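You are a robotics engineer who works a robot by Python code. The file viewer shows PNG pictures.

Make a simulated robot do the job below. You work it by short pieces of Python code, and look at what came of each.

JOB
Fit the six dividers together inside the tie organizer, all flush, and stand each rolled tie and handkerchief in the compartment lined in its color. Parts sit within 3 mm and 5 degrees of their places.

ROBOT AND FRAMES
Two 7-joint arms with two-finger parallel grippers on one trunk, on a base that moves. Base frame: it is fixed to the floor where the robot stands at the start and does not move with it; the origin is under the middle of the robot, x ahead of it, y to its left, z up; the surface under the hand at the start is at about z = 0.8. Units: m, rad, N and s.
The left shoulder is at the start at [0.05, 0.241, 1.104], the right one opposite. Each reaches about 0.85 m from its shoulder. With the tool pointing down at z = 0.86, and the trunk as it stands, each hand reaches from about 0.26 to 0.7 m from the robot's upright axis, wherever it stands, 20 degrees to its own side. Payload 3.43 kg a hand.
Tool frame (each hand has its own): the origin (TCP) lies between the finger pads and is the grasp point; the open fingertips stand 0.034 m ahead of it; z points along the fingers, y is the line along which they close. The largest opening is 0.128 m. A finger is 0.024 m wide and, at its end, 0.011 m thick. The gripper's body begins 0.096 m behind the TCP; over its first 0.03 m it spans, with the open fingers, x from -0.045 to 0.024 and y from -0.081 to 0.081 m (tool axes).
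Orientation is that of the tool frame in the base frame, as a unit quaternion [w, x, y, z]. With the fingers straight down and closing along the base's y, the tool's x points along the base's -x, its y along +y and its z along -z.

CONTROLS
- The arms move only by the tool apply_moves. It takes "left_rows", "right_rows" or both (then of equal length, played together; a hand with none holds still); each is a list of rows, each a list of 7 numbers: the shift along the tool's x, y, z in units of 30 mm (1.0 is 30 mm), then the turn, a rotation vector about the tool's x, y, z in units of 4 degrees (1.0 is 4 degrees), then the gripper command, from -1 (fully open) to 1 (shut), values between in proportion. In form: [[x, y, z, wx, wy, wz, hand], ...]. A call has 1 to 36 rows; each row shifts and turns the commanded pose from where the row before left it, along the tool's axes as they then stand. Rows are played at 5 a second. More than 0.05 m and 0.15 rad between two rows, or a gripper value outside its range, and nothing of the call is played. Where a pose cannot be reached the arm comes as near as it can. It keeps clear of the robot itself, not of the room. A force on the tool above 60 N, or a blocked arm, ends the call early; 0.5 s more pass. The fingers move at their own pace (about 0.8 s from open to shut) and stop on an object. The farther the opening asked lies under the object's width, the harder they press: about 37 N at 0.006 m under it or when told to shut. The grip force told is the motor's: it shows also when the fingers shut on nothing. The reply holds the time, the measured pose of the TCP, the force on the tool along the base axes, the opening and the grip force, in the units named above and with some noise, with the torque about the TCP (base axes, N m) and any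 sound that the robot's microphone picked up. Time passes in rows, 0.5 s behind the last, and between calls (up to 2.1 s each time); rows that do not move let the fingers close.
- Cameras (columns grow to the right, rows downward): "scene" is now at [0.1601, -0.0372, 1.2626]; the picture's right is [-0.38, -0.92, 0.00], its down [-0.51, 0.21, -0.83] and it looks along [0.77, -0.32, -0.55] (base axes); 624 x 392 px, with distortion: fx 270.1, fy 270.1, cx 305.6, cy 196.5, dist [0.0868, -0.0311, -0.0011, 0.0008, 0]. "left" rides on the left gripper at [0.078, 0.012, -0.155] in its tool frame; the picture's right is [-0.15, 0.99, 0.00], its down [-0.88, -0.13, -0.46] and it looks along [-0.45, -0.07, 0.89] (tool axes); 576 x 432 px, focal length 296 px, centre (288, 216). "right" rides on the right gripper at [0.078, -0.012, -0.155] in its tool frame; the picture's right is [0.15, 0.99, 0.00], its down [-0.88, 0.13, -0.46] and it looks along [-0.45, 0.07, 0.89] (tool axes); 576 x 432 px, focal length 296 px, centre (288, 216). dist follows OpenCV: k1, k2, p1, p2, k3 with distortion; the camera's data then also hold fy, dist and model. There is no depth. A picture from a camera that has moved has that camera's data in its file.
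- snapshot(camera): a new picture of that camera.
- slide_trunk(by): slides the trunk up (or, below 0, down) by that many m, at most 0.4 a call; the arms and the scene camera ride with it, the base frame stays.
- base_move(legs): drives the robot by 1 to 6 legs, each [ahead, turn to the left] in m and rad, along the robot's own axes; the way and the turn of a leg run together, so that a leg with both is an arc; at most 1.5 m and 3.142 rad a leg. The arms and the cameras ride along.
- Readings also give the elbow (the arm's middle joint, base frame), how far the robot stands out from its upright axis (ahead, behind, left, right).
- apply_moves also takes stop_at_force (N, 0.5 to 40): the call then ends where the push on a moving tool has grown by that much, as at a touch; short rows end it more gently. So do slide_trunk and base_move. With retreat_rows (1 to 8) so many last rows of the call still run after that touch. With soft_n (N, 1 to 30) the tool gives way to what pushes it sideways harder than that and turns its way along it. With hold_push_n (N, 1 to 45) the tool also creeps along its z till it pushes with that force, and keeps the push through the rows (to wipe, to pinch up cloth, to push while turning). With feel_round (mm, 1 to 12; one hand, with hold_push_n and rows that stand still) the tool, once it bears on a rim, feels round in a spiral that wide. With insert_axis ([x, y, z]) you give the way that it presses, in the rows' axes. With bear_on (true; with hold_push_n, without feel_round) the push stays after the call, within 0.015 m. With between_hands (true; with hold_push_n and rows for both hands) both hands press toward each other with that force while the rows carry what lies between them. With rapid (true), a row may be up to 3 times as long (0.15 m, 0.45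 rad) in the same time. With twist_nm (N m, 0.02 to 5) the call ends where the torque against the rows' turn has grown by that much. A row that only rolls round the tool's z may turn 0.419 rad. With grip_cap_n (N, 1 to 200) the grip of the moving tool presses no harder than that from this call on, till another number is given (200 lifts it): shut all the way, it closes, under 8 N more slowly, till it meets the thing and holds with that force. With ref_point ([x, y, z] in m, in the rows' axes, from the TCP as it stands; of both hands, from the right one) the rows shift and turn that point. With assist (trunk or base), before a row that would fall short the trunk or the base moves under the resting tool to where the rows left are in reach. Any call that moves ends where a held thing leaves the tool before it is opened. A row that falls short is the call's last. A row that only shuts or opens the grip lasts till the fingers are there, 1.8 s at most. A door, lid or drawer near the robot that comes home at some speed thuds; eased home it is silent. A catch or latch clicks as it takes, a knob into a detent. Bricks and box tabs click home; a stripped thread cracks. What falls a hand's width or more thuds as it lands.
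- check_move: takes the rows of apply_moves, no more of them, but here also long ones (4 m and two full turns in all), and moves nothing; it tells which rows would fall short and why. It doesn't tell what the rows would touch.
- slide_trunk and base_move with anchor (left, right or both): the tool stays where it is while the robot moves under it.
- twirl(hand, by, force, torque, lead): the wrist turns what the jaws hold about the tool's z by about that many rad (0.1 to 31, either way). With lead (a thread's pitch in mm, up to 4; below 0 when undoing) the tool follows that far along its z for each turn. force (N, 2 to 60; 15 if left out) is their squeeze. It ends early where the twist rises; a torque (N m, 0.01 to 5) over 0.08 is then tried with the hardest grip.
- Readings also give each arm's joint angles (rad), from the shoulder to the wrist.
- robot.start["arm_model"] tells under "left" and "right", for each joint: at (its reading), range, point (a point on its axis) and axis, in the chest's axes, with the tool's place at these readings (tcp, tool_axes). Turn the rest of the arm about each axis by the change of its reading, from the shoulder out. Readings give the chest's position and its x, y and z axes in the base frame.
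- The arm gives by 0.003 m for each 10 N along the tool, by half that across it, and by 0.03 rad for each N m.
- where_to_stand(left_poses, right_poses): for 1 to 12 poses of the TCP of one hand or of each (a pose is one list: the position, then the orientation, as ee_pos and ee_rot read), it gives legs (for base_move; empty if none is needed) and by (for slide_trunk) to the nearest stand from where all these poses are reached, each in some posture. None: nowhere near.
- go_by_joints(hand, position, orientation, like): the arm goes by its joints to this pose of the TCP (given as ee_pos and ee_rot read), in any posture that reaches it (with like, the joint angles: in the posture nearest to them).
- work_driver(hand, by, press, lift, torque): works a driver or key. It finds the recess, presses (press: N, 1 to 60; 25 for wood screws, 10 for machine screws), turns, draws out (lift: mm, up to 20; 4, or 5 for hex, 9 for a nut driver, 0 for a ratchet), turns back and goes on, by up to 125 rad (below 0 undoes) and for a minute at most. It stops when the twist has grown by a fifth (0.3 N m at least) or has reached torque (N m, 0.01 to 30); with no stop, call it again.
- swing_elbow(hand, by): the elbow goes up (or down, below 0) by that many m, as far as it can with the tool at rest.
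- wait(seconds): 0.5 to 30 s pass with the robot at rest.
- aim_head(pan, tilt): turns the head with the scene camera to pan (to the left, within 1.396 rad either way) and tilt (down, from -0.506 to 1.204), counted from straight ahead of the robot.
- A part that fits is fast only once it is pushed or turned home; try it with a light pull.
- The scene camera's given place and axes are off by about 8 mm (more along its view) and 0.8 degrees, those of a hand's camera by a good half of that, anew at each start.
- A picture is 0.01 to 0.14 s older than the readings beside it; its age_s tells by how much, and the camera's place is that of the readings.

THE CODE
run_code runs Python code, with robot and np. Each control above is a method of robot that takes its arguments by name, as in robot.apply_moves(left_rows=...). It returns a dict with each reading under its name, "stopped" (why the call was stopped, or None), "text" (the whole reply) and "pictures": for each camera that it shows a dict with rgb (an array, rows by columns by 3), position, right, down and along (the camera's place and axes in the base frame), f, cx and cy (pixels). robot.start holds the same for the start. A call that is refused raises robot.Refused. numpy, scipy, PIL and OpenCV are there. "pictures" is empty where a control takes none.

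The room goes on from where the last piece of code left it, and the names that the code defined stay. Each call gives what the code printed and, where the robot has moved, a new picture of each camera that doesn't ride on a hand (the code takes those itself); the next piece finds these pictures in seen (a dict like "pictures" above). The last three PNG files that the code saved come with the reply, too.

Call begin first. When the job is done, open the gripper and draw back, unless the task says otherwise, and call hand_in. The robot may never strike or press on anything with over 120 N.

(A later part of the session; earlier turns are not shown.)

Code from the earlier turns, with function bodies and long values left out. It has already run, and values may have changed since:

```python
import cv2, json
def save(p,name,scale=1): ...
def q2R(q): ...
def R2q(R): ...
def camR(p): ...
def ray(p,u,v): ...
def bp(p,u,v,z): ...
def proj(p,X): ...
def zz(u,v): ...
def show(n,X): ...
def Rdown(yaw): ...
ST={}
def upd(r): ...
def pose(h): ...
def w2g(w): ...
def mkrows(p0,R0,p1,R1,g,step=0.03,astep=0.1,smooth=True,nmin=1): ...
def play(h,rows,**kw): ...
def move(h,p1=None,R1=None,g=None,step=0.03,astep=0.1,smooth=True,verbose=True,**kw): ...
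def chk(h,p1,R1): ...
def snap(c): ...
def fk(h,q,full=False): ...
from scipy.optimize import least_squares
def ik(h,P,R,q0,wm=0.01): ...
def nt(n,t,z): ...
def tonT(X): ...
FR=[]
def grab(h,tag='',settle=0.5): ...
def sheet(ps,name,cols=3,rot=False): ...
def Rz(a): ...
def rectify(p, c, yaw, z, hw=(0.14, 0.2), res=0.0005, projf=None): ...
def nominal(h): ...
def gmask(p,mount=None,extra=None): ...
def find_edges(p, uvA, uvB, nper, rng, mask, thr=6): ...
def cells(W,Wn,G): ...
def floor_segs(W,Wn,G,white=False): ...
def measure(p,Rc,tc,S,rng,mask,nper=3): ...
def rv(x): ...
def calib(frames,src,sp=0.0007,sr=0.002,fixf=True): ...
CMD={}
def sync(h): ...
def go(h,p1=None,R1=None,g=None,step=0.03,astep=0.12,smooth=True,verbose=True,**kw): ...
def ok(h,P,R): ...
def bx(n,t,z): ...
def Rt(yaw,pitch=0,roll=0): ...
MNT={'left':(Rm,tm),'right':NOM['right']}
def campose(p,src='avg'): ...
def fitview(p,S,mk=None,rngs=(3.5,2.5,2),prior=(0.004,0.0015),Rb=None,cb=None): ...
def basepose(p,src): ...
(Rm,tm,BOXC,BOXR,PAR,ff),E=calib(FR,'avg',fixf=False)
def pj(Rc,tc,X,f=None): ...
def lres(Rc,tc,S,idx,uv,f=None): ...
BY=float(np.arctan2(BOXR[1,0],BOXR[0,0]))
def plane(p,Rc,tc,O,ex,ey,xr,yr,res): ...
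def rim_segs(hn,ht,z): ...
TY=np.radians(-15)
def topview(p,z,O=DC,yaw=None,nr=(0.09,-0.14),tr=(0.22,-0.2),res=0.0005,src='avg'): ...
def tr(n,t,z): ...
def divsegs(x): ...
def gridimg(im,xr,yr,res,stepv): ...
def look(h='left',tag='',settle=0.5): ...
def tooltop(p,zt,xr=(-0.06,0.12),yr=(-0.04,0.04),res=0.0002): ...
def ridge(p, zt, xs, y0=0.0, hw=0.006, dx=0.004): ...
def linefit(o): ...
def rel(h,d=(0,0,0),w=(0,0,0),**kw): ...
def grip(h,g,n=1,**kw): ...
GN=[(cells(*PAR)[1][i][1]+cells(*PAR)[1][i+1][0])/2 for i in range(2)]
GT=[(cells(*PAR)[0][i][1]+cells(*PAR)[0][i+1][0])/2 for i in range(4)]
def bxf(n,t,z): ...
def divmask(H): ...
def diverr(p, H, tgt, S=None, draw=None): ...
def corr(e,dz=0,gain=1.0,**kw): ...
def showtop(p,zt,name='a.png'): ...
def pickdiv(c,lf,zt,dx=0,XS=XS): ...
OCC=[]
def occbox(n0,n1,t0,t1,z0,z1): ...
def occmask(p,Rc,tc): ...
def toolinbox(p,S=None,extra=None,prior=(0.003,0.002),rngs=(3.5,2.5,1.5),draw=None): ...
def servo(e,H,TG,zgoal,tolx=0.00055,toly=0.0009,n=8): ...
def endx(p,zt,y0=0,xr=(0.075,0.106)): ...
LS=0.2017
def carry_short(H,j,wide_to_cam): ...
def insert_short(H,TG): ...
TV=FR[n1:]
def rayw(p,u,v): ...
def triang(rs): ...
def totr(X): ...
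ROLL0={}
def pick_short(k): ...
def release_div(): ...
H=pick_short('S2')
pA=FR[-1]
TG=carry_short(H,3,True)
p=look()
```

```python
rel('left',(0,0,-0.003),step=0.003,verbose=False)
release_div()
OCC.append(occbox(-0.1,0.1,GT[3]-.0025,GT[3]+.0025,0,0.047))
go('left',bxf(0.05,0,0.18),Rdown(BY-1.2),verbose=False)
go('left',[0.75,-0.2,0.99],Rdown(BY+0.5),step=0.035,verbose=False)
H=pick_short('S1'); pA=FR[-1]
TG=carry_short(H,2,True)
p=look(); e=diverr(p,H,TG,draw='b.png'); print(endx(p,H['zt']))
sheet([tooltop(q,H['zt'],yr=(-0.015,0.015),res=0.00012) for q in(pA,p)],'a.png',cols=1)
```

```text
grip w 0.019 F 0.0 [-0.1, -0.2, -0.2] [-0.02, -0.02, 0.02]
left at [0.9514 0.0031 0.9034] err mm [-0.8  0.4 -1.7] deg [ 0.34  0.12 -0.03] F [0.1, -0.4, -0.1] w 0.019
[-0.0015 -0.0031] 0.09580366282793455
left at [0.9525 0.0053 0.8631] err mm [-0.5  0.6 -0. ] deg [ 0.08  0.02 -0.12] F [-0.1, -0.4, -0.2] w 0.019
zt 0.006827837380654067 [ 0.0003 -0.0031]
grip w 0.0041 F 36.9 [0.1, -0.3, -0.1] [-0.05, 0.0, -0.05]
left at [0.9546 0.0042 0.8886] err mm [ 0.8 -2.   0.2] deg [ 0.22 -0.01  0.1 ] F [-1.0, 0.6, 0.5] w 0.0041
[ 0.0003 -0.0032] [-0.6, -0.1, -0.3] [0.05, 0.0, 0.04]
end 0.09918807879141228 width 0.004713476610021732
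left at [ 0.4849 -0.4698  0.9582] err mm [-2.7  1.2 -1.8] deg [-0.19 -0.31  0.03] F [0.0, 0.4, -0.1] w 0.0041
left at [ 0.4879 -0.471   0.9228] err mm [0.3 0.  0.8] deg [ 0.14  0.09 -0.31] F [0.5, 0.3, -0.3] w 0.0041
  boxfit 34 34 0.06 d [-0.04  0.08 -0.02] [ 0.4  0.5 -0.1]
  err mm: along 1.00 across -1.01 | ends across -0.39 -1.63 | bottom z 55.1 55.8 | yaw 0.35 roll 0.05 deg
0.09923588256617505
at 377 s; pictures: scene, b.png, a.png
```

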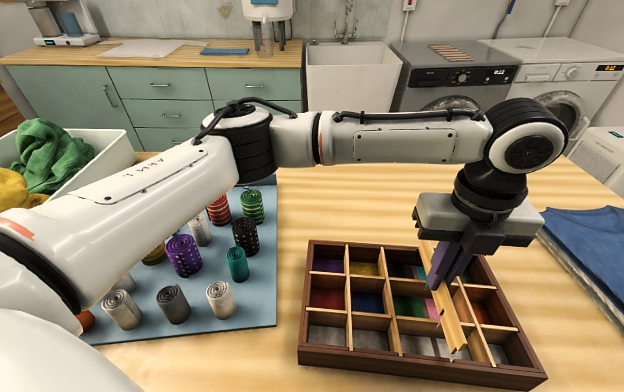

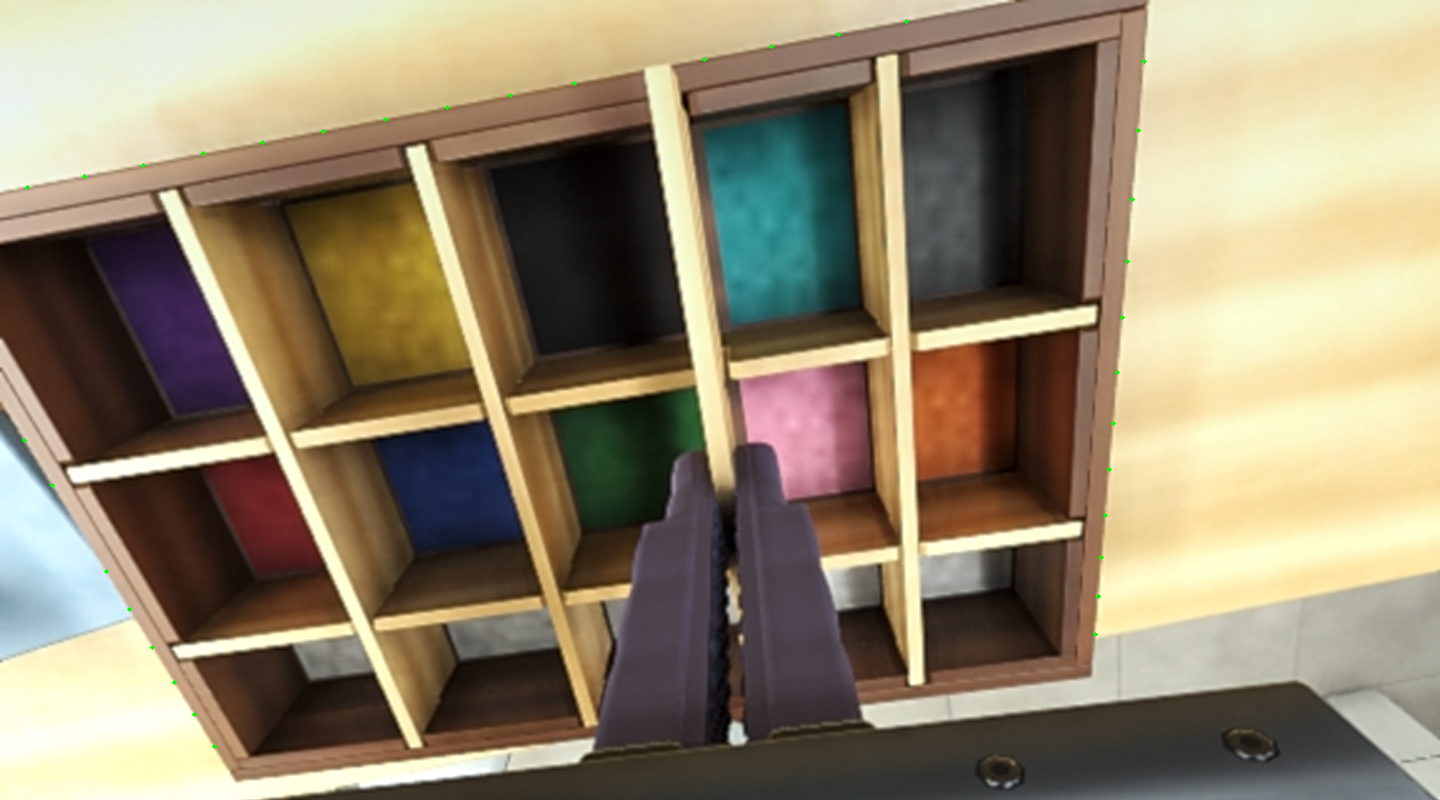

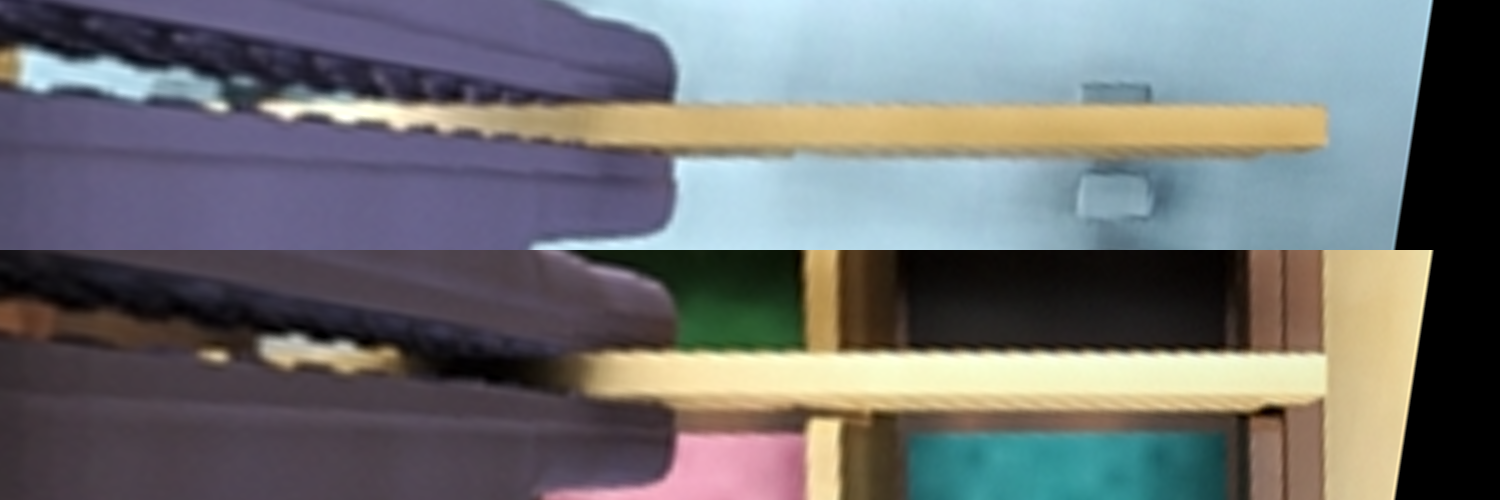

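```python
print(insert_short(H,TG)); save(FR[-1],'a.png',2); print(endx(FR[-1],H['zt']))
```

```text
boxfit 33 33 0.08 d [-0.05  0.13 -0.02] [ 0.6  0.3 -0.1]
  err mm: along 0.72 across -0.53 | ends across 0.12 -1.18 | bottom z 55.1 56.1 | yaw 0.37 roll 0.05 deg
  boxfit 32 32 0.11 d [-0.03  0.12 -0.08] [-0.   0.1  0.2]
  err mm: along 0.64 across -0.51 | ends across -0.73 -0.29 | bottom z 49.9 50.8 | yaw -0.12 roll 0.04 deg
  boxfit 32 32 0.07 d [-0.05  0.11 -0.03] [ 0.2 -0.5 -0.1]
  err mm: along -0.29 across -0.60 | ends across -0.79 -0.41 | bottom z 49.1 50.1 | yaw -0.11 roll 0.12 deg
left at [ 0.4881 -0.4709  0.906 ] err mm [-0.  -1.  -0.5] deg [0.04 0.05 0.1 ] F [-0.6, 0.4, -1.0] w 0.0041
  boxfit 29 29 0.04 d [-0.01  0.03 -0.05] [ 0.1 -0.5  0.2]
  err mm: along 0.14 across -0.67 | ends across -0.90 -0.44 | bottom z 38.9 39.6 | yaw -0.13 roll 0.03 deg
[-0.7, -0.2, -1.0] [-0.03, 0.01, -0.01]
left at [ 0.4866 -0.4719  0.8944] err mm [-1.5 -1.5  0.7] deg [-0.    0.06  0.07] F [0.1, 0.8, -0.5] w 0.0041
  boxfit 27 27 0.04 d [-0.    0.   -0.08] [ 0.1 -0.   0.2]
  err mm: along -0.39 across 0.41 | ends across 0.17 0.64 | bottom z 27.4 28.1 | yaw -0.13 roll 0.05 deg
[-0.2, 0.0, -0.4] [0.01, 0.0, -0.02]
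left at [ 0.4876 -0.4701  0.8756] err mm [ 0.3  1.  -3.1] deg [0.01 0.02 0.04] F [0.0, 0.6, -1.7] w 0.0041
  boxfit 22 22 0.05 d [-0.01 -0.01 -0.1 ] [ 0.3 -0.8  1.7]
  err mm: along -0.07 across -0.20 | ends across -0.38 -0.03 | bottom z 11.1 11.9 | yaw -0.10 roll 0.05 deg
[1.5, -0.7, 0.3] [0.01, 0.01, -0.01]
left at [ 0.4876 -0.472   0.8655] err mm [-0.1 -1.9  5.2] deg [-0.11 -0.44  0.05] F [-0.3, 1.8, 7.3] w 0.0041
  boxfit 20 20 0.07 d [ 0.   -0.   -0.04] [-0.3 -0.2  0.3]
  err mm: along -0.16 across -0.11 | ends across -0.31 0.10 | bottom z -0.5 -1.2 | yaw -0.12 roll -0.01 deg
[-0.5, 1.3, 9.3] [0.01, -0.15, -0.03]
True
0.09929664860155299
at 393 s; pictures: scene, a.png
```

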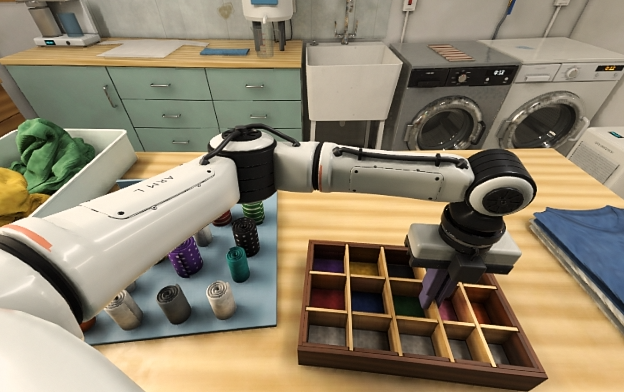

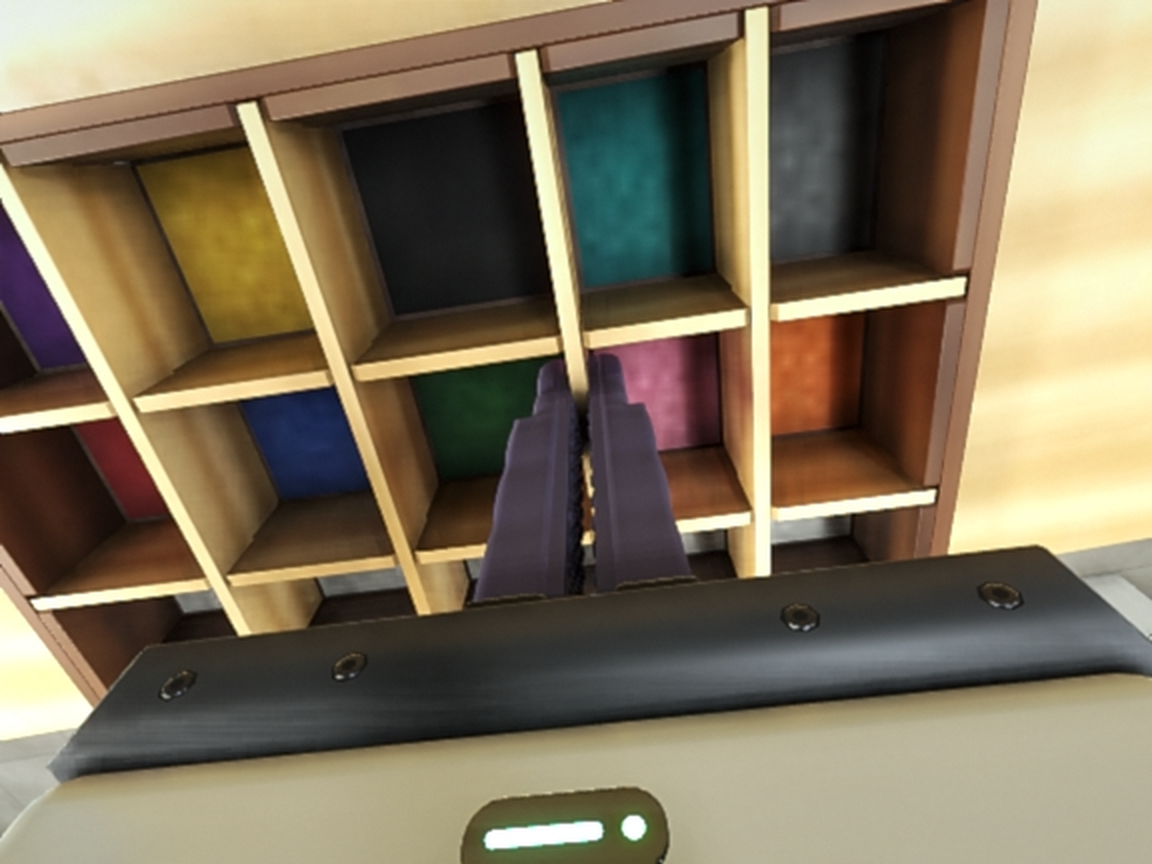

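```python
rel('left',(0,0,-0.004),step=0.003,verbose=False)
release_div()
OCC.append(occbox(-0.1,0.1,GT[2]-.0025,GT[2]+.0025,0,0.047))
n1=len(FR)
for yw,pt,rl,n,t,z in [(-180,-20,0,0.0,0.0,0.15),(-180,0,25,0,-0.03,0.16),(-180,0,-25,0,0.03,0.16),(-90,-25,0,0,0.0,0.15),(0,-20,0,0.03,0,0.15),(0,0,25,0.03,0.03,0.16),(0,0,-25,0.03,-0.03,0.16)]:
    R=Rt(BY+np.radians(yw),pt,rl); P=bxf(n,t,z)
    if not ok('left',P,R): continue
    go('left',P,R,g=1.0,verbose=False); p=look('left','flush'); toolinbox(p)
FV=FR[n1:]
sheet(FV,'a.png',cols=3)
def topsegs(x):
    S=[]; th=x[0]/2
    cs,rs=cells(*PAR)
    for i in range(2):
        o0,o1,z0,z1=x[1+4*i:5+4*i]
        pt=lambda t,s:[GN[i]+o0+(o1-o0)*(t+.1635)/.327+s*th,t,z0+(z1-z0)*(t+.1635)/.327]
        for t1,t0 in cs:
            for s in(1,-1): S.append([pt(t1-.005,s),pt(t0+.005,s)])
    for j in range(4):
        o0,o1,z0,z1=x[9+4*j:13+4*j]
        pt=lambda n,s:[n,GT[j]+o0+(o1-o0)*(n+.1)/.2+s*th,z0+(z1-z0)*(n+.1)/.2]
        for n1_,n0_ in rs:
            for s in(1,-1): S.append([pt(n1_-.005,s),pt(n0_+.005,s)])
    return np.array(S)
def flushfit(FV):
    x=np.r_[0.005,[0,0,0.0465,0.0465]*6]
    for rng in(2.5,2,1.5):
        S=topsegs(x); M=[(p,)+measure(p,p['Rcb'],p['tcb'],S,rng,gmask(p,MNT['left']),2) for p in FV]
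        s=least_squares(lambda x:np.concatenate([lres(p['Rcb'],p['tcb'],topsegs(x),i,u) for p,i,u in M if len(i)]),x,loss='cauchy',f_scale=0.3,x_scale=0.001); x=s.x
    print('thick',x[0],'med res',np.median(abs(s.fun))); print('offset0 offset1 z0 z1 (mm)'); print((x[1:].reshape(6,4)*1e3).round(2))
flushfit(FV)
```

```text
grip w 0.0192 F 0.0 [0.5, -0.2, 0.0] [0.01, 0.02, 0.0]
  boxfit 31 31 0.23 d [ 0.1   0.09 -0.03] [ 0.8 -0.9 -0. ]
  boxfit 36 36 0.1 d [-0.    0.11  0.03] [ 0.7  0.2 -0. ]
  boxfit 41 41 0.08 d [-0.04 -0.03 -0.01] [-0.6 -0.3  0. ]
  boxfit 24 24 0.05 d [ 0.02 -0.01 -0.02] [ 0.4  0.4 -0.3]
  boxfit 27 27 0.04 d [-0.07 -0.07  0.03] [ 0.6 -0.4 -0. ]
  boxfit 32 32 0.04 d [-0.04  0.1  -0.08] [-0.5 -0.1  0.2]
  boxfit 28 28 0.17 d [0.04 0.1  0.05] [ 0.6  0.6 -0.9]
thick 0.005498411885965493 med res 0.13947757818475282
offset0 offset1 z0 z1 (mm)
[[ 0.07 -0.25 47.69 47.72]
 [ 0.15  0.05 47.85 47.6 ]
 [ 0.56  0.31 47.38 47.04]
 [ 0.34  0.1  47.49 47.52]
 [ 0.33  0.4  47.27 47.93]
 [ 0.34  0.45 47.12 47.78]]
at 417 s; pictures: scene, a.png
```

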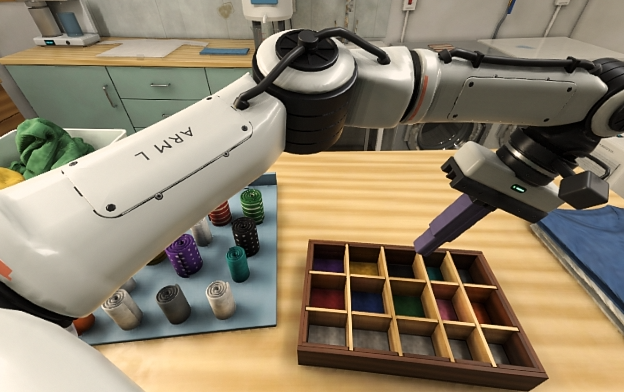

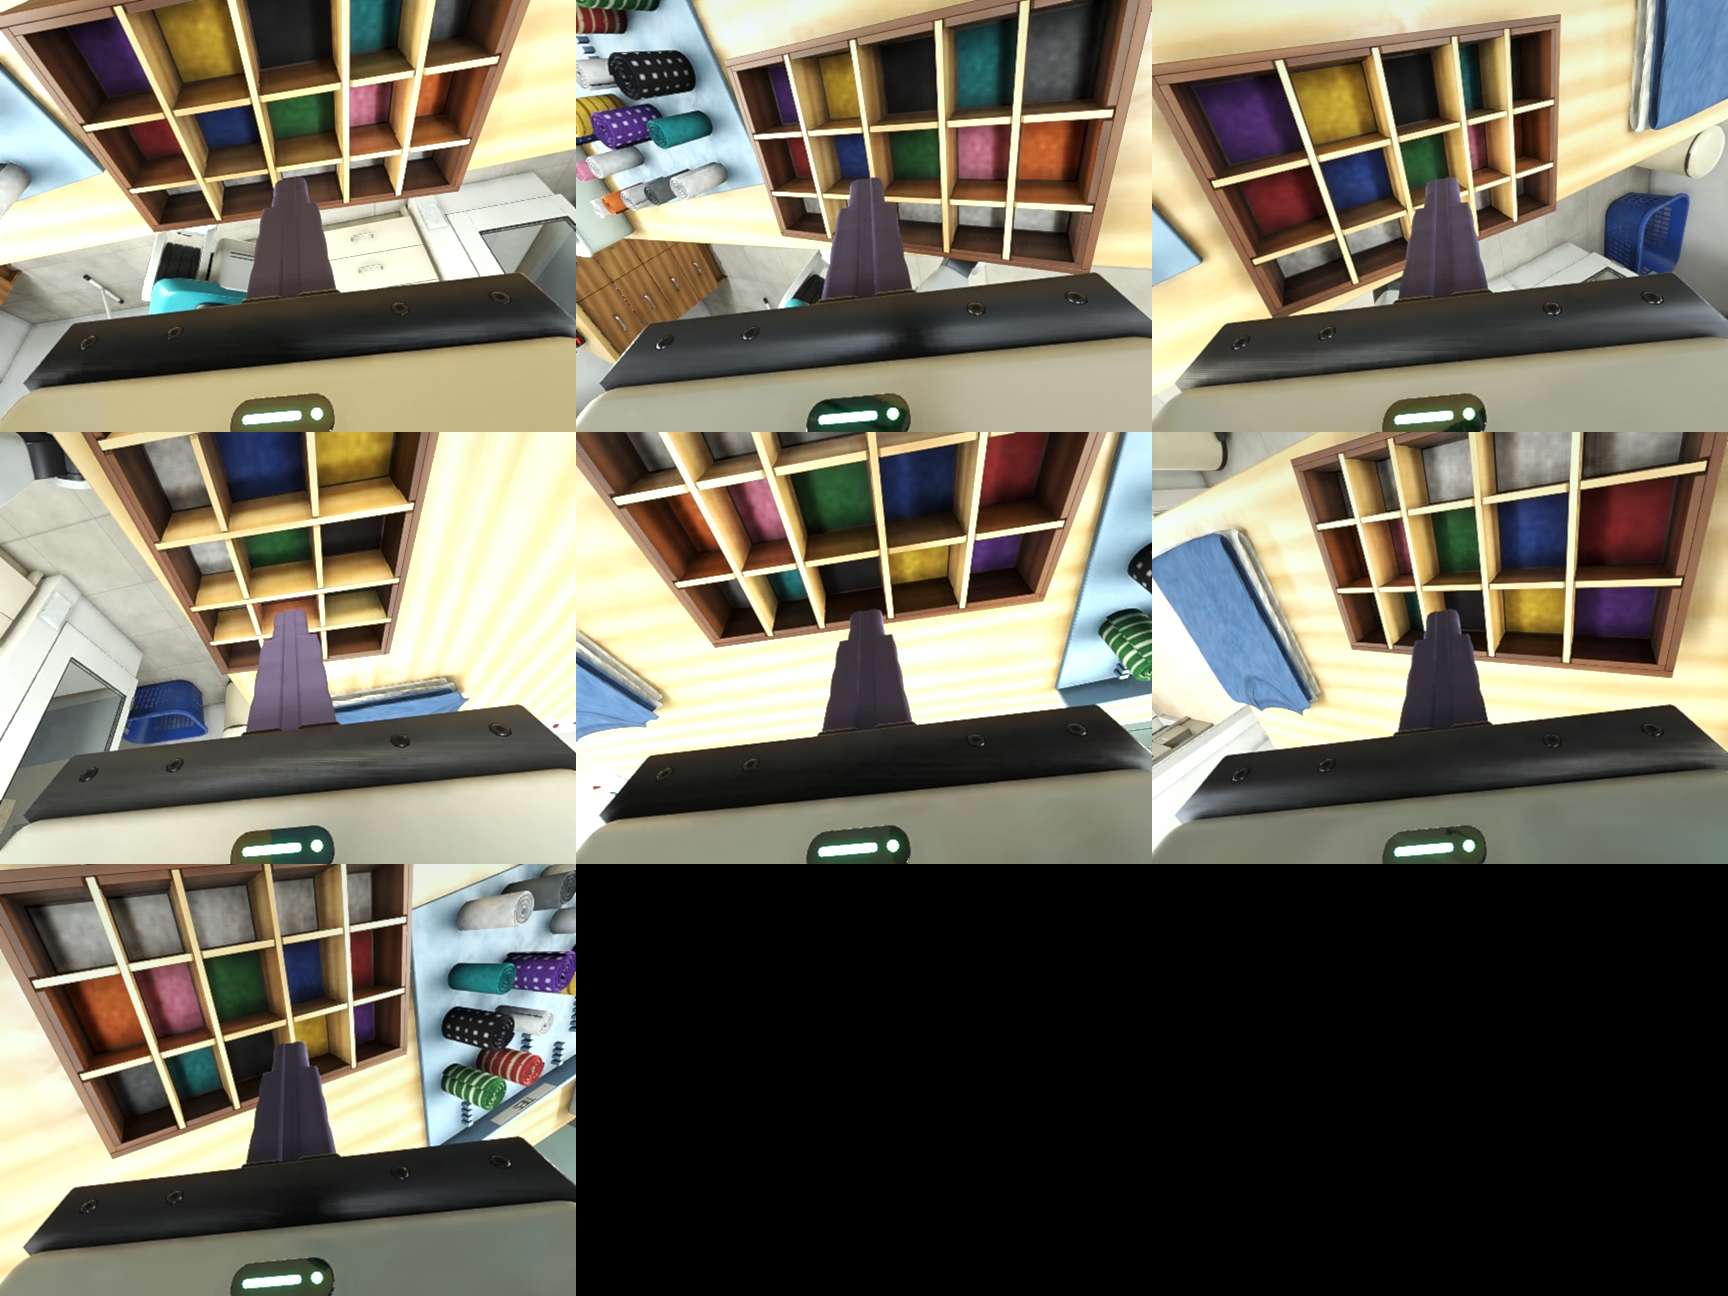

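```python
go('left',bxf(0.03,0.05,0.20),Rdown(BY),verbose=False)
n1=len(FR)
for yw,pt,rl,n,t,z in [(0,0,0,-0.25,-0.13,0.98),(0,0,0,-0.12,-0.14,0.98),(0,0,0,0.0,-0.12,0.98),(0,0,0,-0.10,0.06,0.98),(0,0,0,-0.20,0.10,0.98),(0,0,0,-0.21,-0.02,0.98),(-90,0,0,-0.24,0.04,0.99),(-90,0,0,-0.20,-0.14,0.98),(-180,0,0,-0.15,-0.12,0.98),(-180,0,0,-0.26,-0.06,0.99),(-180,0,0,-0.24,0.09,0.99)]:
    R=Rt(TY+np.radians(yw),pt,rl); P=tr(n,t,z)
    if not ok('left',P,R): continue
    go('left',P,R,verbose=False); p=look('left','tray'); print((CMD['left'][0]-P)*1e3,ST['left_joint angles'],ST['left_elbow'])
RV=FR[n1:]
sheet(RV,'a.png',cols=3)
```

```text
[1.2791 0.1638 2.3829] [1.944, 1.585, -1.676, 2.334, 1.751, -1.775, 1.475] [0.6838, 0.1703, 1.1566]
[ 0.4798 -1.0568 -1.2694] [1.848, 1.414, -1.679, 1.833, 1.655, -1.717, 1.131] [0.7076, 0.1219, 1.1667]
[-0.6139  2.2388 -0.4934] [1.901, 1.215, -1.815, 1.257, 1.663, -1.669, 0.747] [0.7216, 0.0701, 1.186]
[ 1.229  -0.0433  2.6184] [2.063, 1.822, -1.728, 1.684, 1.487, -1.902, 0.567] [0.6423, 0.2228, 1.122]
[-1.0244 -1.3757 -0.1796] [1.597, 2.175, -1.358, 2.025, 1.663, -1.787, 0.567] [0.5521, 0.2916, 1.15]
[ 1.2441  3.1692 -2.8148] [1.485, 1.941, -1.286, 2.206, 1.716, -1.721, 0.99] [0.6114, 0.2532, 1.1662]
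[-1.6777 -1.2861  1.5093] [1.477, 2.176, -1.227, 2.25, 1.782, -1.738, -0.759] [0.5491, 0.2903, 1.1717]
[-0.4552  0.9953 -2.0842] [1.351, 1.518, -1.115, 2.154, 1.691, -1.77, -0.213] [0.6927, 0.1526, 1.1471]
[-0.319  -1.3041  1.1671] [1.288, 1.503, -1.052, 1.967, 1.646, -1.794, -1.96] [0.6956, 0.1504, 1.1493]
[ 2.9341 -1.636   2.0788] [1.4, 1.88, -1.093, 2.367, 1.84, -1.752, -1.913] [0.6243, 0.2363, 1.1695]
[-0.8623  3.9765 -0.0625] [1.45, 2.316, -1.272, 2.176, 1.754, -1.695, -2.545] [0.5082, 0.3045, 1.1837]
at 446 s; pictures: scene, a.png
```

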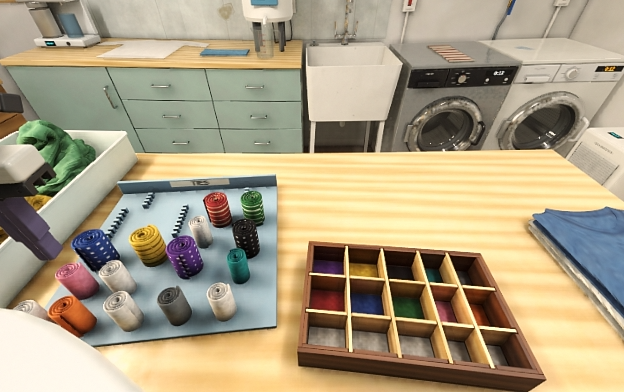

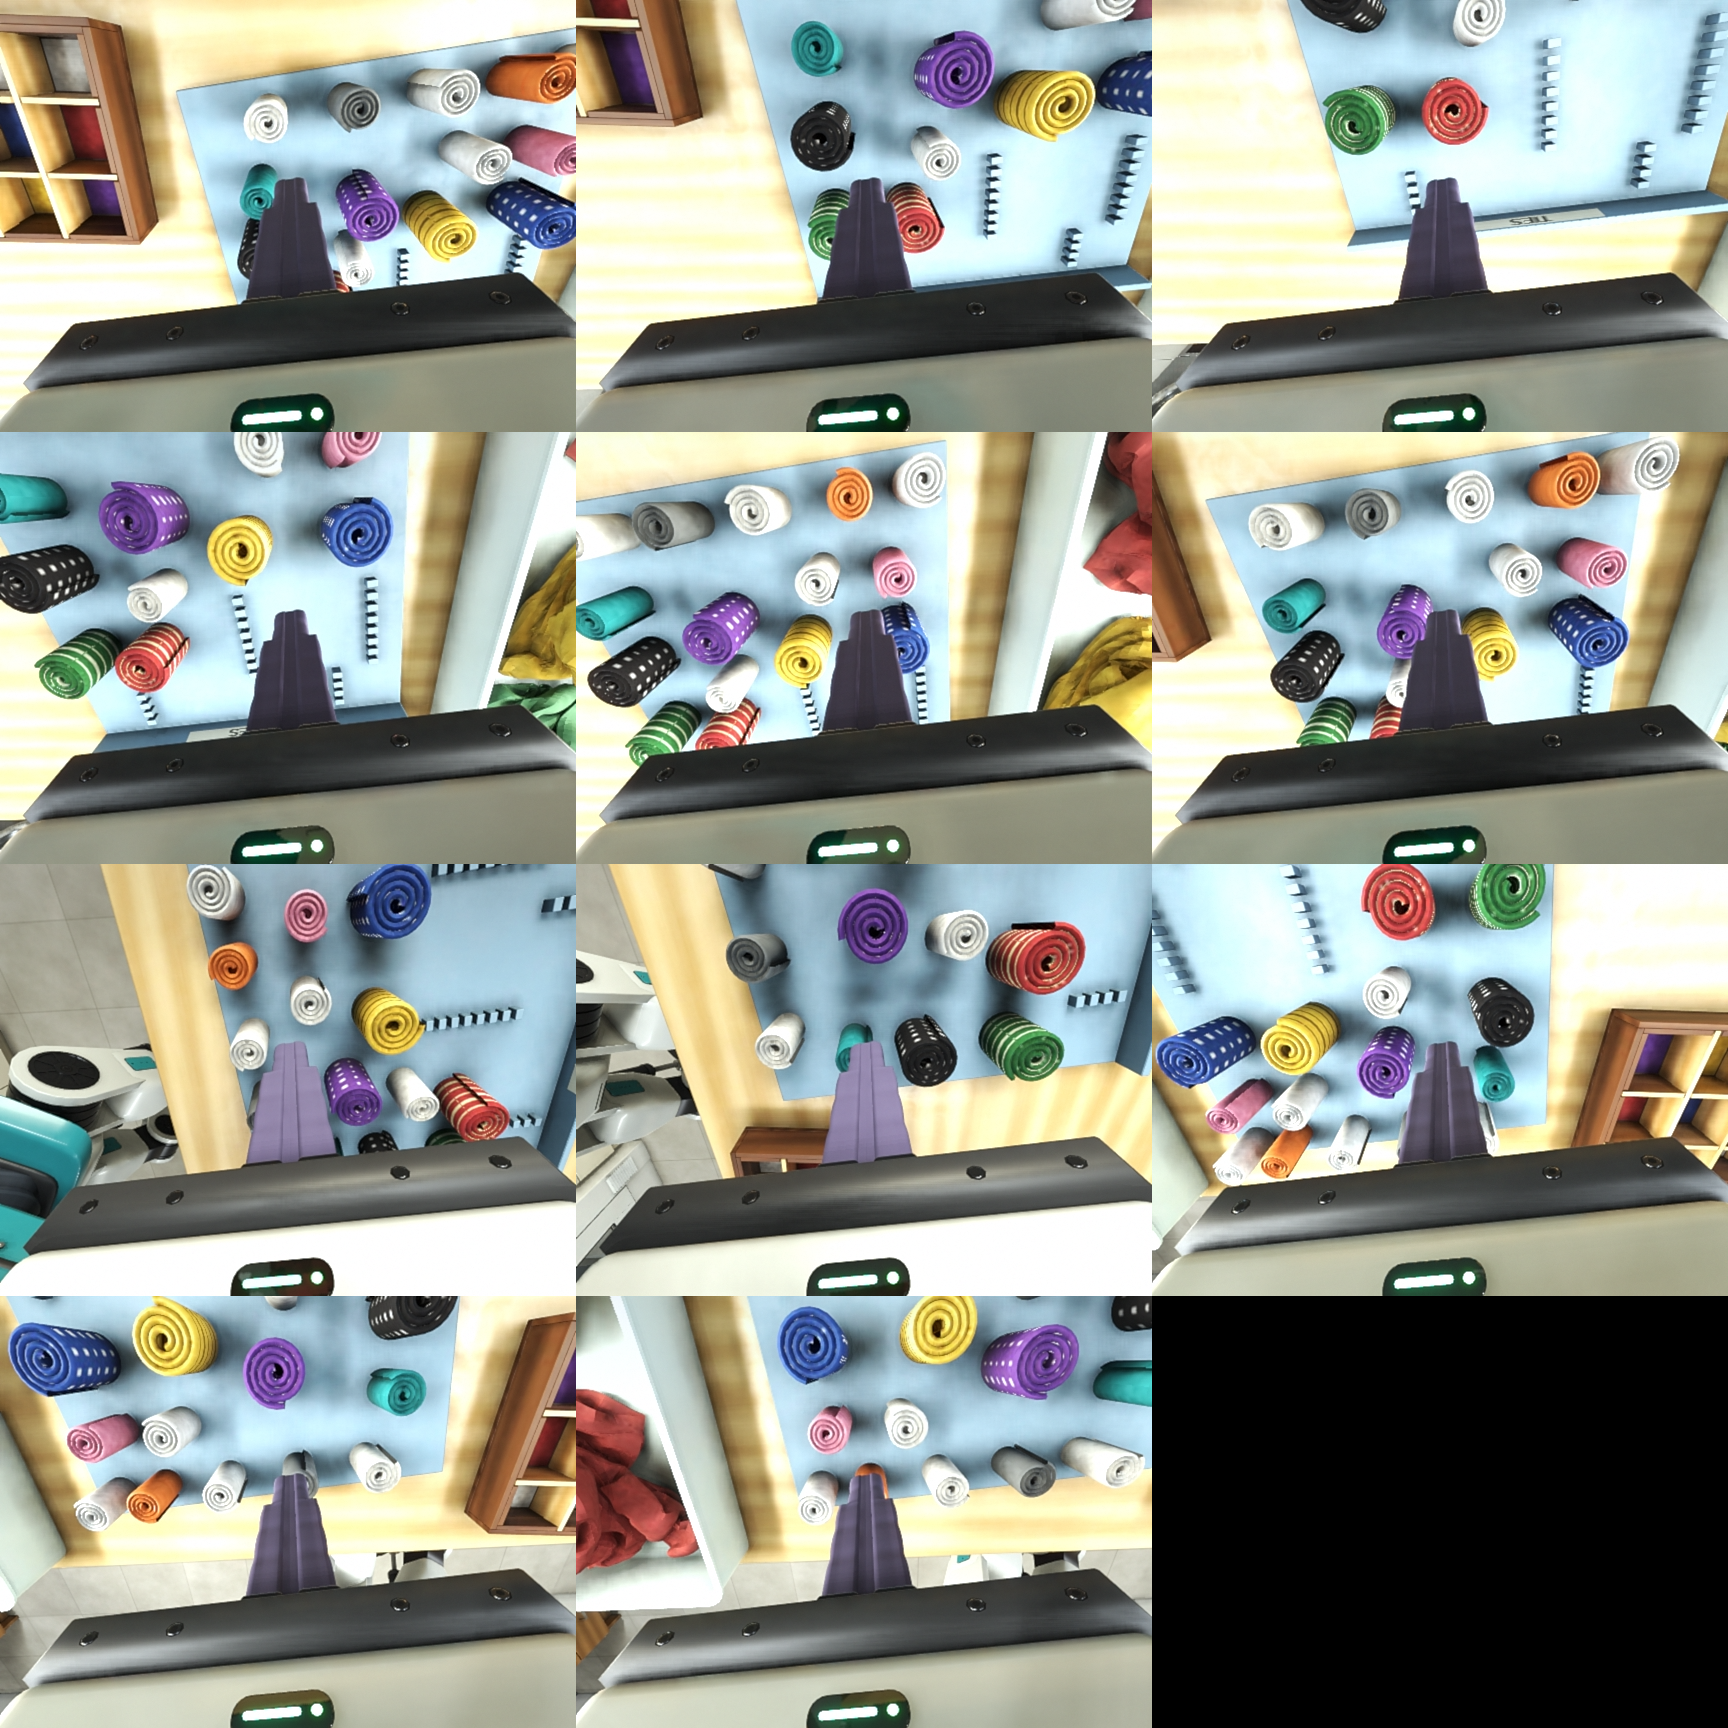

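```python
from scipy.ndimage import gaussian_filter
TIES=['purple','yellow','black','red','blue','green']
def patch(p,Rc,tc,C,hw,res,yaw=None):
    R=Rz(TY if yaw is None else yaw)
    return plane(p,Rc,tc,C,R[:,1],R[:,0],(hw,-hw+1e-9),(hw,-hw+1e-9),res)
def visible(p,Rc,tc,C,r,mk):
    a=np.linspace(0,2*np.pi,16); uv=pj(Rc,tc,C+r*np.stack([np.cos(a),np.sin(a),0*a],1))
    if uv.min()<2 or uv[:,0].max()>573 or uv[:,1].max()>429: return False
    return not mk[uv[:,1].astype(int),uv[:,0].astype(int)].any()
def hp(im,res):
    g=np.log(im.astype(float).sum(2)+30); return gaussian_filter(g,0.0004/res)-gaussian_filter(g,0.0025/res)
ALLV=[(p,)+campose(p)+(cv2.erode(gmask(p,MNT['left']).astype(np.uint8),np.ones((15,15),np.uint8))>0,) for p in RV+TV]
ROLL={}; tiles=[]
for k,X in ROLL0.items():
    r=0.023 if k in TIES else 0.016
    V=[v for v in ALLV if visible(v[0],v[1],v[2],X,r,v[3])]
    res=0.0005; sc=[]; zs=np.arange(0.868,0.90,0.001)
    for z in zs:
        C=np.r_[X[:2],z]; A=[]
        for p,Rc,tc,_ in V:
            h=hp(patch(p,Rc,tc,C,0.03,res),res); n=h.shape[0]; yy,xx=np.mgrid[:n,:n]; m=np.hypot(yy-n/2,xx-n/2)*res<r
            h=h[m]-h[m].mean(); A.append(h/np.linalg.norm(h))
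        A=np.array(A); sc.append(((A@A.T).sum()-len(A))/(len(A)*(len(A)-1)))
    sc=np.array(sc); i=int(np.argmax(sc)); i=min(max(i,1),len(zs)-2); z=zs[i]+0.001*0.5*(sc[i-1]-sc[i+1])/(sc[i-1]-2*sc[i]+sc[i+1])
    C=np.r_[X[:2],z]; ROLL[k]=C
    im=np.median([patch(p,Rc,tc,C,0.035,0.0002).astype(float) for p,Rc,tc,_ in V],0).astype(np.uint8)
    print(k,len(V),'z %.4f ncc %.2f'%(z,sc[i]))
    if k=='black': im=(255*(im/255)**0.55).astype(np.uint8)
    tiles.append(gridimg(im,(0.035,-0.035),(0.035,-0.035),0.0002,0.01))
sheet(tiles,'a.png',cols=5)
```

```text
w1 8 z 0.8803 ncc 0.74
gray 8 z 0.8809 ncc 0.66
w2 9 z 0.8797 ncc 0.73
orange 8 z 0.8799 ncc 0.66
w3 7 z 0.8796 ncc 0.59
w4 10 z 0.8797 ncc 0.64
pink 10 z 0.8798 ncc 0.64
teal 6 z 0.8807 ncc 0.73
purple 11 z 0.8852 ncc 0.57
yellow 8 z 0.8859 ncc 0.68
blue 7 z 0.8855 ncc 0.59
black 7 z 0.8845 ncc 0.60
w5 8 z 0.8790 ncc 0.50
green 5 z 0.8839 ncc 0.53
red 5 z 0.8831 ncc 0.65
at 446 s; pictures: a.png
```

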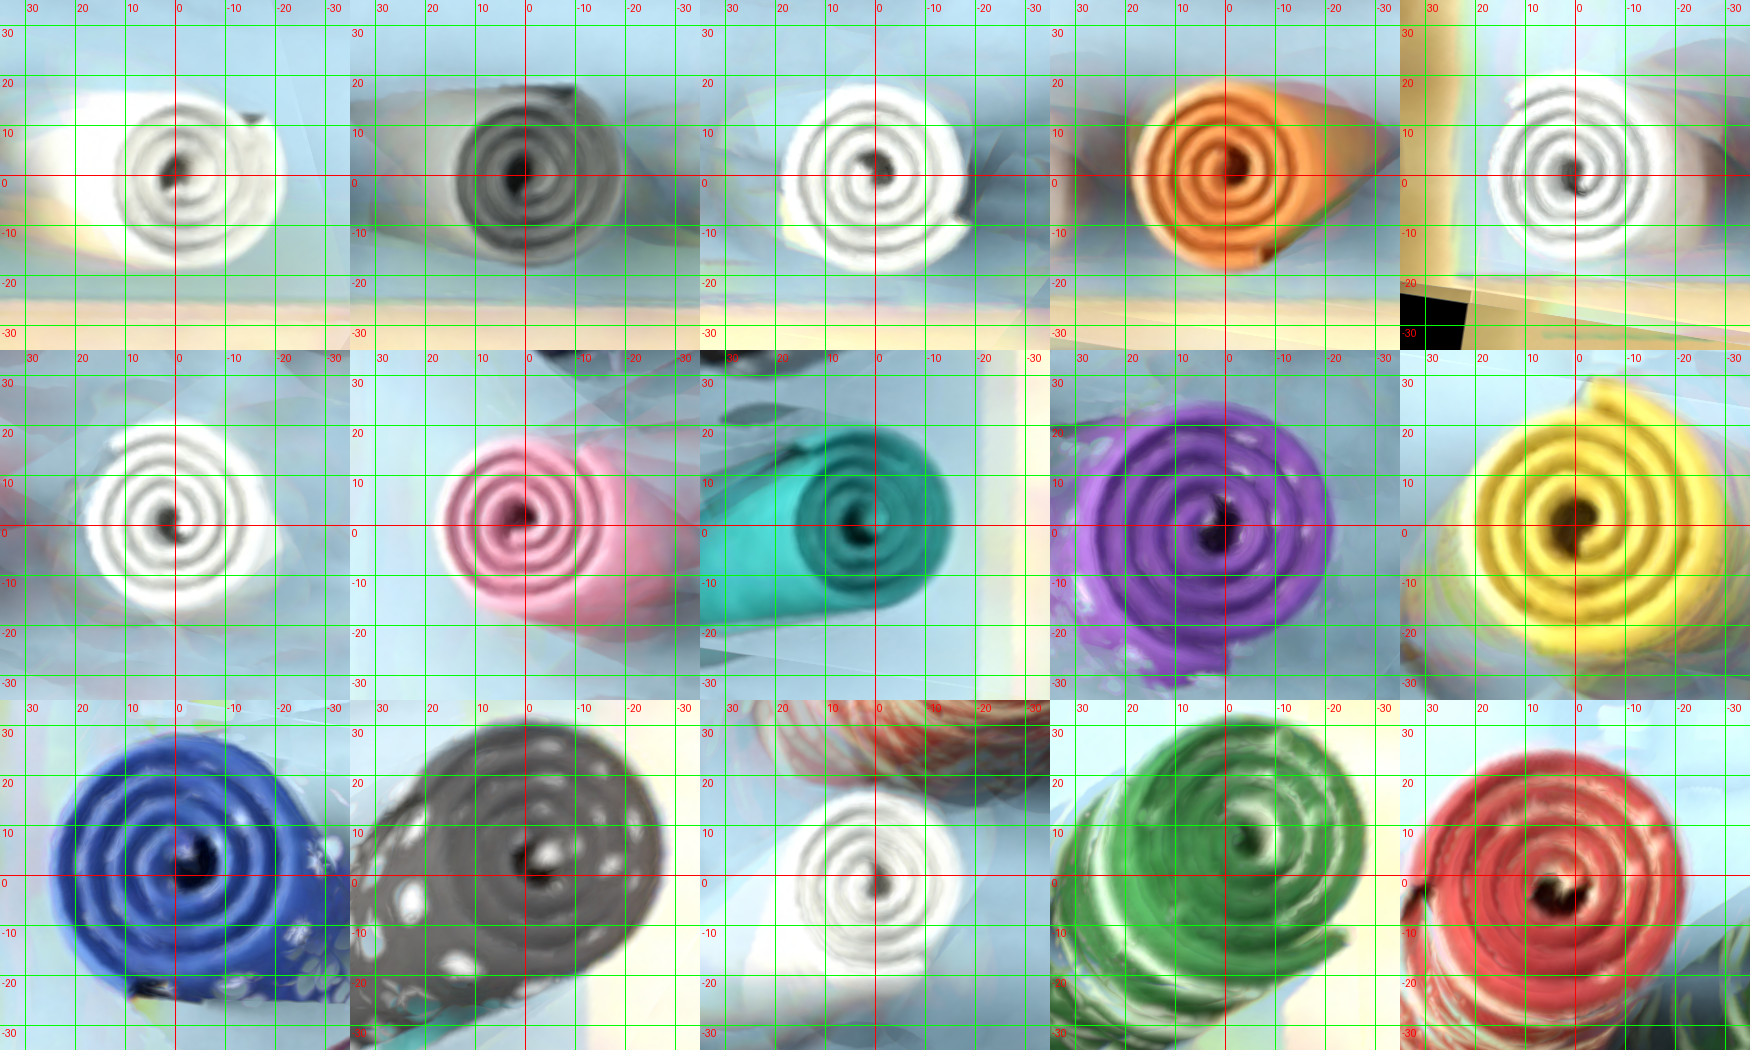

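```python
from scipy.optimize import minimize
def spiralfit(im,hw,res,R,pitch,c0=(0,0),search=0.009,fitp=False,valid=None):
    # im axes: row -> a = hw - i*res ; col -> b = hw - j*res (top view, a up, b left)
    g=np.log(im.astype(float).sum(2)+30); h=gaussian_filter(g,0.0003/res)-gaussian_filter(g,0.002/res)
    h=np.clip(h,-2*h.std(),2*h.std())
    if valid is not None: h=h*valid
    n=h.shape[0]; A,B=np.meshgrid(hw-np.arange(n)*res,hw-np.arange(h.shape[1])*res,indexing='ij')
    def S(c,p):
        r=np.hypot(A-c[0],B-c[1]); w=np.clip((r-0.004)/0.002,0,1)*np.clip((R-0.0025-r)/0.002,0,1); m=w>0
        th=np.arctan2(B[m]-c[1],A[m]-c[0])
        return (w[m]*h[m]*np.exp(1j*(2*np.pi*r[m]/p-SG*th))).sum()/np.sqrt((w[m]*h[m]**2).sum()*w[m].sum())
    gs=np.arange(-search,search+1e-6,0.001)
    best=max((abs(S((c0[0]+a,c0[1]+b),pitch)),c0[0]+a,c0[1]+b) for a in gs for b in gs)
    x0=np.array([best[1],best[2],pitch])*1e3
    s=minimize(lambda x:-abs(S(x[:2]/1e3,x[2]/1e3 if fitp else pitch)),x0,method='Nelder-Mead',options=dict(xatol=0.01,fatol=1e-4,initial_simplex=x0+np.vstack([np.zeros(3),np.diag([.4,.4,.1])])))
    p=s.x[2]/1e3 if fitp else pitch; v=S(s.x[:2]/1e3,p)
    return s.x[:2]/1e3,p,abs(v),np.angle(v)
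TOP={}
for k,C in ROLL.items():
    C=np.r_[C[:2],0.885 if k in TIES else 0.880]
    V=[v for v in ALLV if visible(v[0],v[1],v[2],C,0.023 if k in TIES else 0.016,v[3])]
    TOP[k]=(C,np.mean([patch(p,Rc,tc,C,0.04,0.0004).astype(float) for p,Rc,tc,_ in V],0))
for SG in(1,-1): print(SG,spiralfit(TOP['pink'][1],0.04,0.0004,0.018,0.0041,fitp=True),spiralfit(TOP['yellow'][1],0.04,0.0004,0.025,0.0055,fitp=True))
```

```text
1 (array([0.0012, 0.0012]), np.float64(0.004407949373434679), np.float64(0.6434867989383555), np.float64(2.0141289628446764)) (array([ 0.0012, -0.0001]), np.float64(0.006355263470227234), np.float64(0.6309239471263549), np.float64(1.1150317399007768))
-1 (array([ 0.0023, -0.0004]), np.float64(0.0042630083726965095), np.float64(0.37163720962693325), np.float64(-2.545810984481111)) (array([ 0.0031, -0.0022]), np.float64(0.006159541909478993), np.float64(0.3517253766861404), np.float64(3.0550424788893755))
at 446 s; pictures: none, as the robot has not moved
```

```python
SG=1
def rad(k): return 0.025 if k in TIES else 0.018
def pit(k): return 0.0063 if k in TIES else 0.0044
RC={}; PH={}; tiles=[]
for k,(C,im) in TOP.items():
    c,p_,q,ph=spiralfit(im,0.04,0.0004,rad(k),pit(k),fitp=True)
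    c,_,q,ph=spiralfit(im,0.04,0.0004,rad(k),pit(k))
    RC[k]=C+Rz(TY)@[c[0],c[1],0]; PH[k]=ph
    print('%7s'%k,(c*1e3).round(1),'pitch %.2f q %.2f ph %.0f'%(p_*1e3,q,np.degrees(ph)),RC[k],totr(RC[k]))
    V=[v for v in ALLV if visible(v[0],v[1],v[2],RC[k],rad(k),v[3])]
    v=min(V,key=lambda v:np.linalg.norm((v[2]-RC[k])[:2]))
    im=patch(v[0],v[1],v[2],RC[k],0.035,0.0002,yaw=TY-ph).copy()
    if k=='black': im=(255*(im/255)**0.55).astype(np.uint8)
    cv2.circle(im,(175,175),int(rad(k)/0.0002),(255,0,255),1)
    tiles.append(gridimg(im,(0.035,-0.035),(0.035,-0.035),0.0002,0.035))
sheet(tiles,'a.png',cols=5)
```

```text
w1 [ 0.2 -1.9] pitch 4.49 q 0.58 ph 126 [ 0.6148 -0.1245  0.88  ] [-0.2878 -0.1439  0.88  ]
   gray [ 0.3 -0.3] pitch 4.34 q 0.59 ph 99 [ 0.6367 -0.0473  0.88  ] [-0.2866 -0.0637  0.88  ]
     w2 [0.3 0.3] pitch 4.37 q 0.65 ph -163 [0.6585 0.0298 0.88  ] [-0.2855  0.0164  0.88  ]
 orange [ 1.  -0.1] pitch 4.36 q 0.65 ph -120 [0.6801 0.1068 0.88  ] [-0.2845  0.0964  0.88  ]
     w3 [0.7 1. ] pitch 4.38 q 0.64 ph 35 [0.6925 0.1648 0.88  ] [-0.2876  0.1557  0.88  ]
     w4 [1.2 1.3] pitch 4.37 q 0.65 ph 35 [0.7318 0.0507 0.88  ] [-0.2201  0.0556  0.88  ]
   pink [1.1 1.2] pitch 4.39 q 0.64 ph 117 [0.7564 0.1188 0.88  ] [-0.2139  0.1278  0.88  ]
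   teal [1.1 2.5] pitch 4.39 q 0.54 ph 33 [ 0.6779 -0.1638  0.88  ] [-0.2167 -0.1655  0.88  ]
 purple [-0.5  3.8] pitch 6.25 q 0.55 ph -122 [ 0.739  -0.0691  0.885 ] [-0.1821 -0.0583  0.885 ]
 yellow [ 1.2 -0.1] pitch 6.36 q 0.63 ph 71 [0.7957 0.0015 0.885 ] [-0.1457  0.0247  0.885 ]
   blue [2.4 0.1] pitch 6.23 q 0.60 ph -83 [0.8235 0.0986 0.885 ] [-0.1439  0.1256  0.885 ]
  black [ 2.9 -1.7] pitch 5.84 q 0.37 ph -155 [ 0.74   -0.1915  0.885 ] [-0.1495 -0.1762  0.885 ]
     w5 [-1.8  0.8] pitch 4.36 q 0.60 ph -132 [ 0.8019 -0.1032  0.88  ] [-0.1126 -0.0748  0.88  ]
  green [ 7.6 -5.8] pitch 6.17 q 0.40 ph -51 [ 0.8348 -0.2311  0.885 ] [-0.0477 -0.1899  0.885 ]
    red [-3.2  6.4] pitch 6.30 q 0.38 ph -63 [ 0.8578 -0.1455  0.885 ] [-0.0476 -0.1013  0.885 ]
at 446 s; pictures: a.png
```

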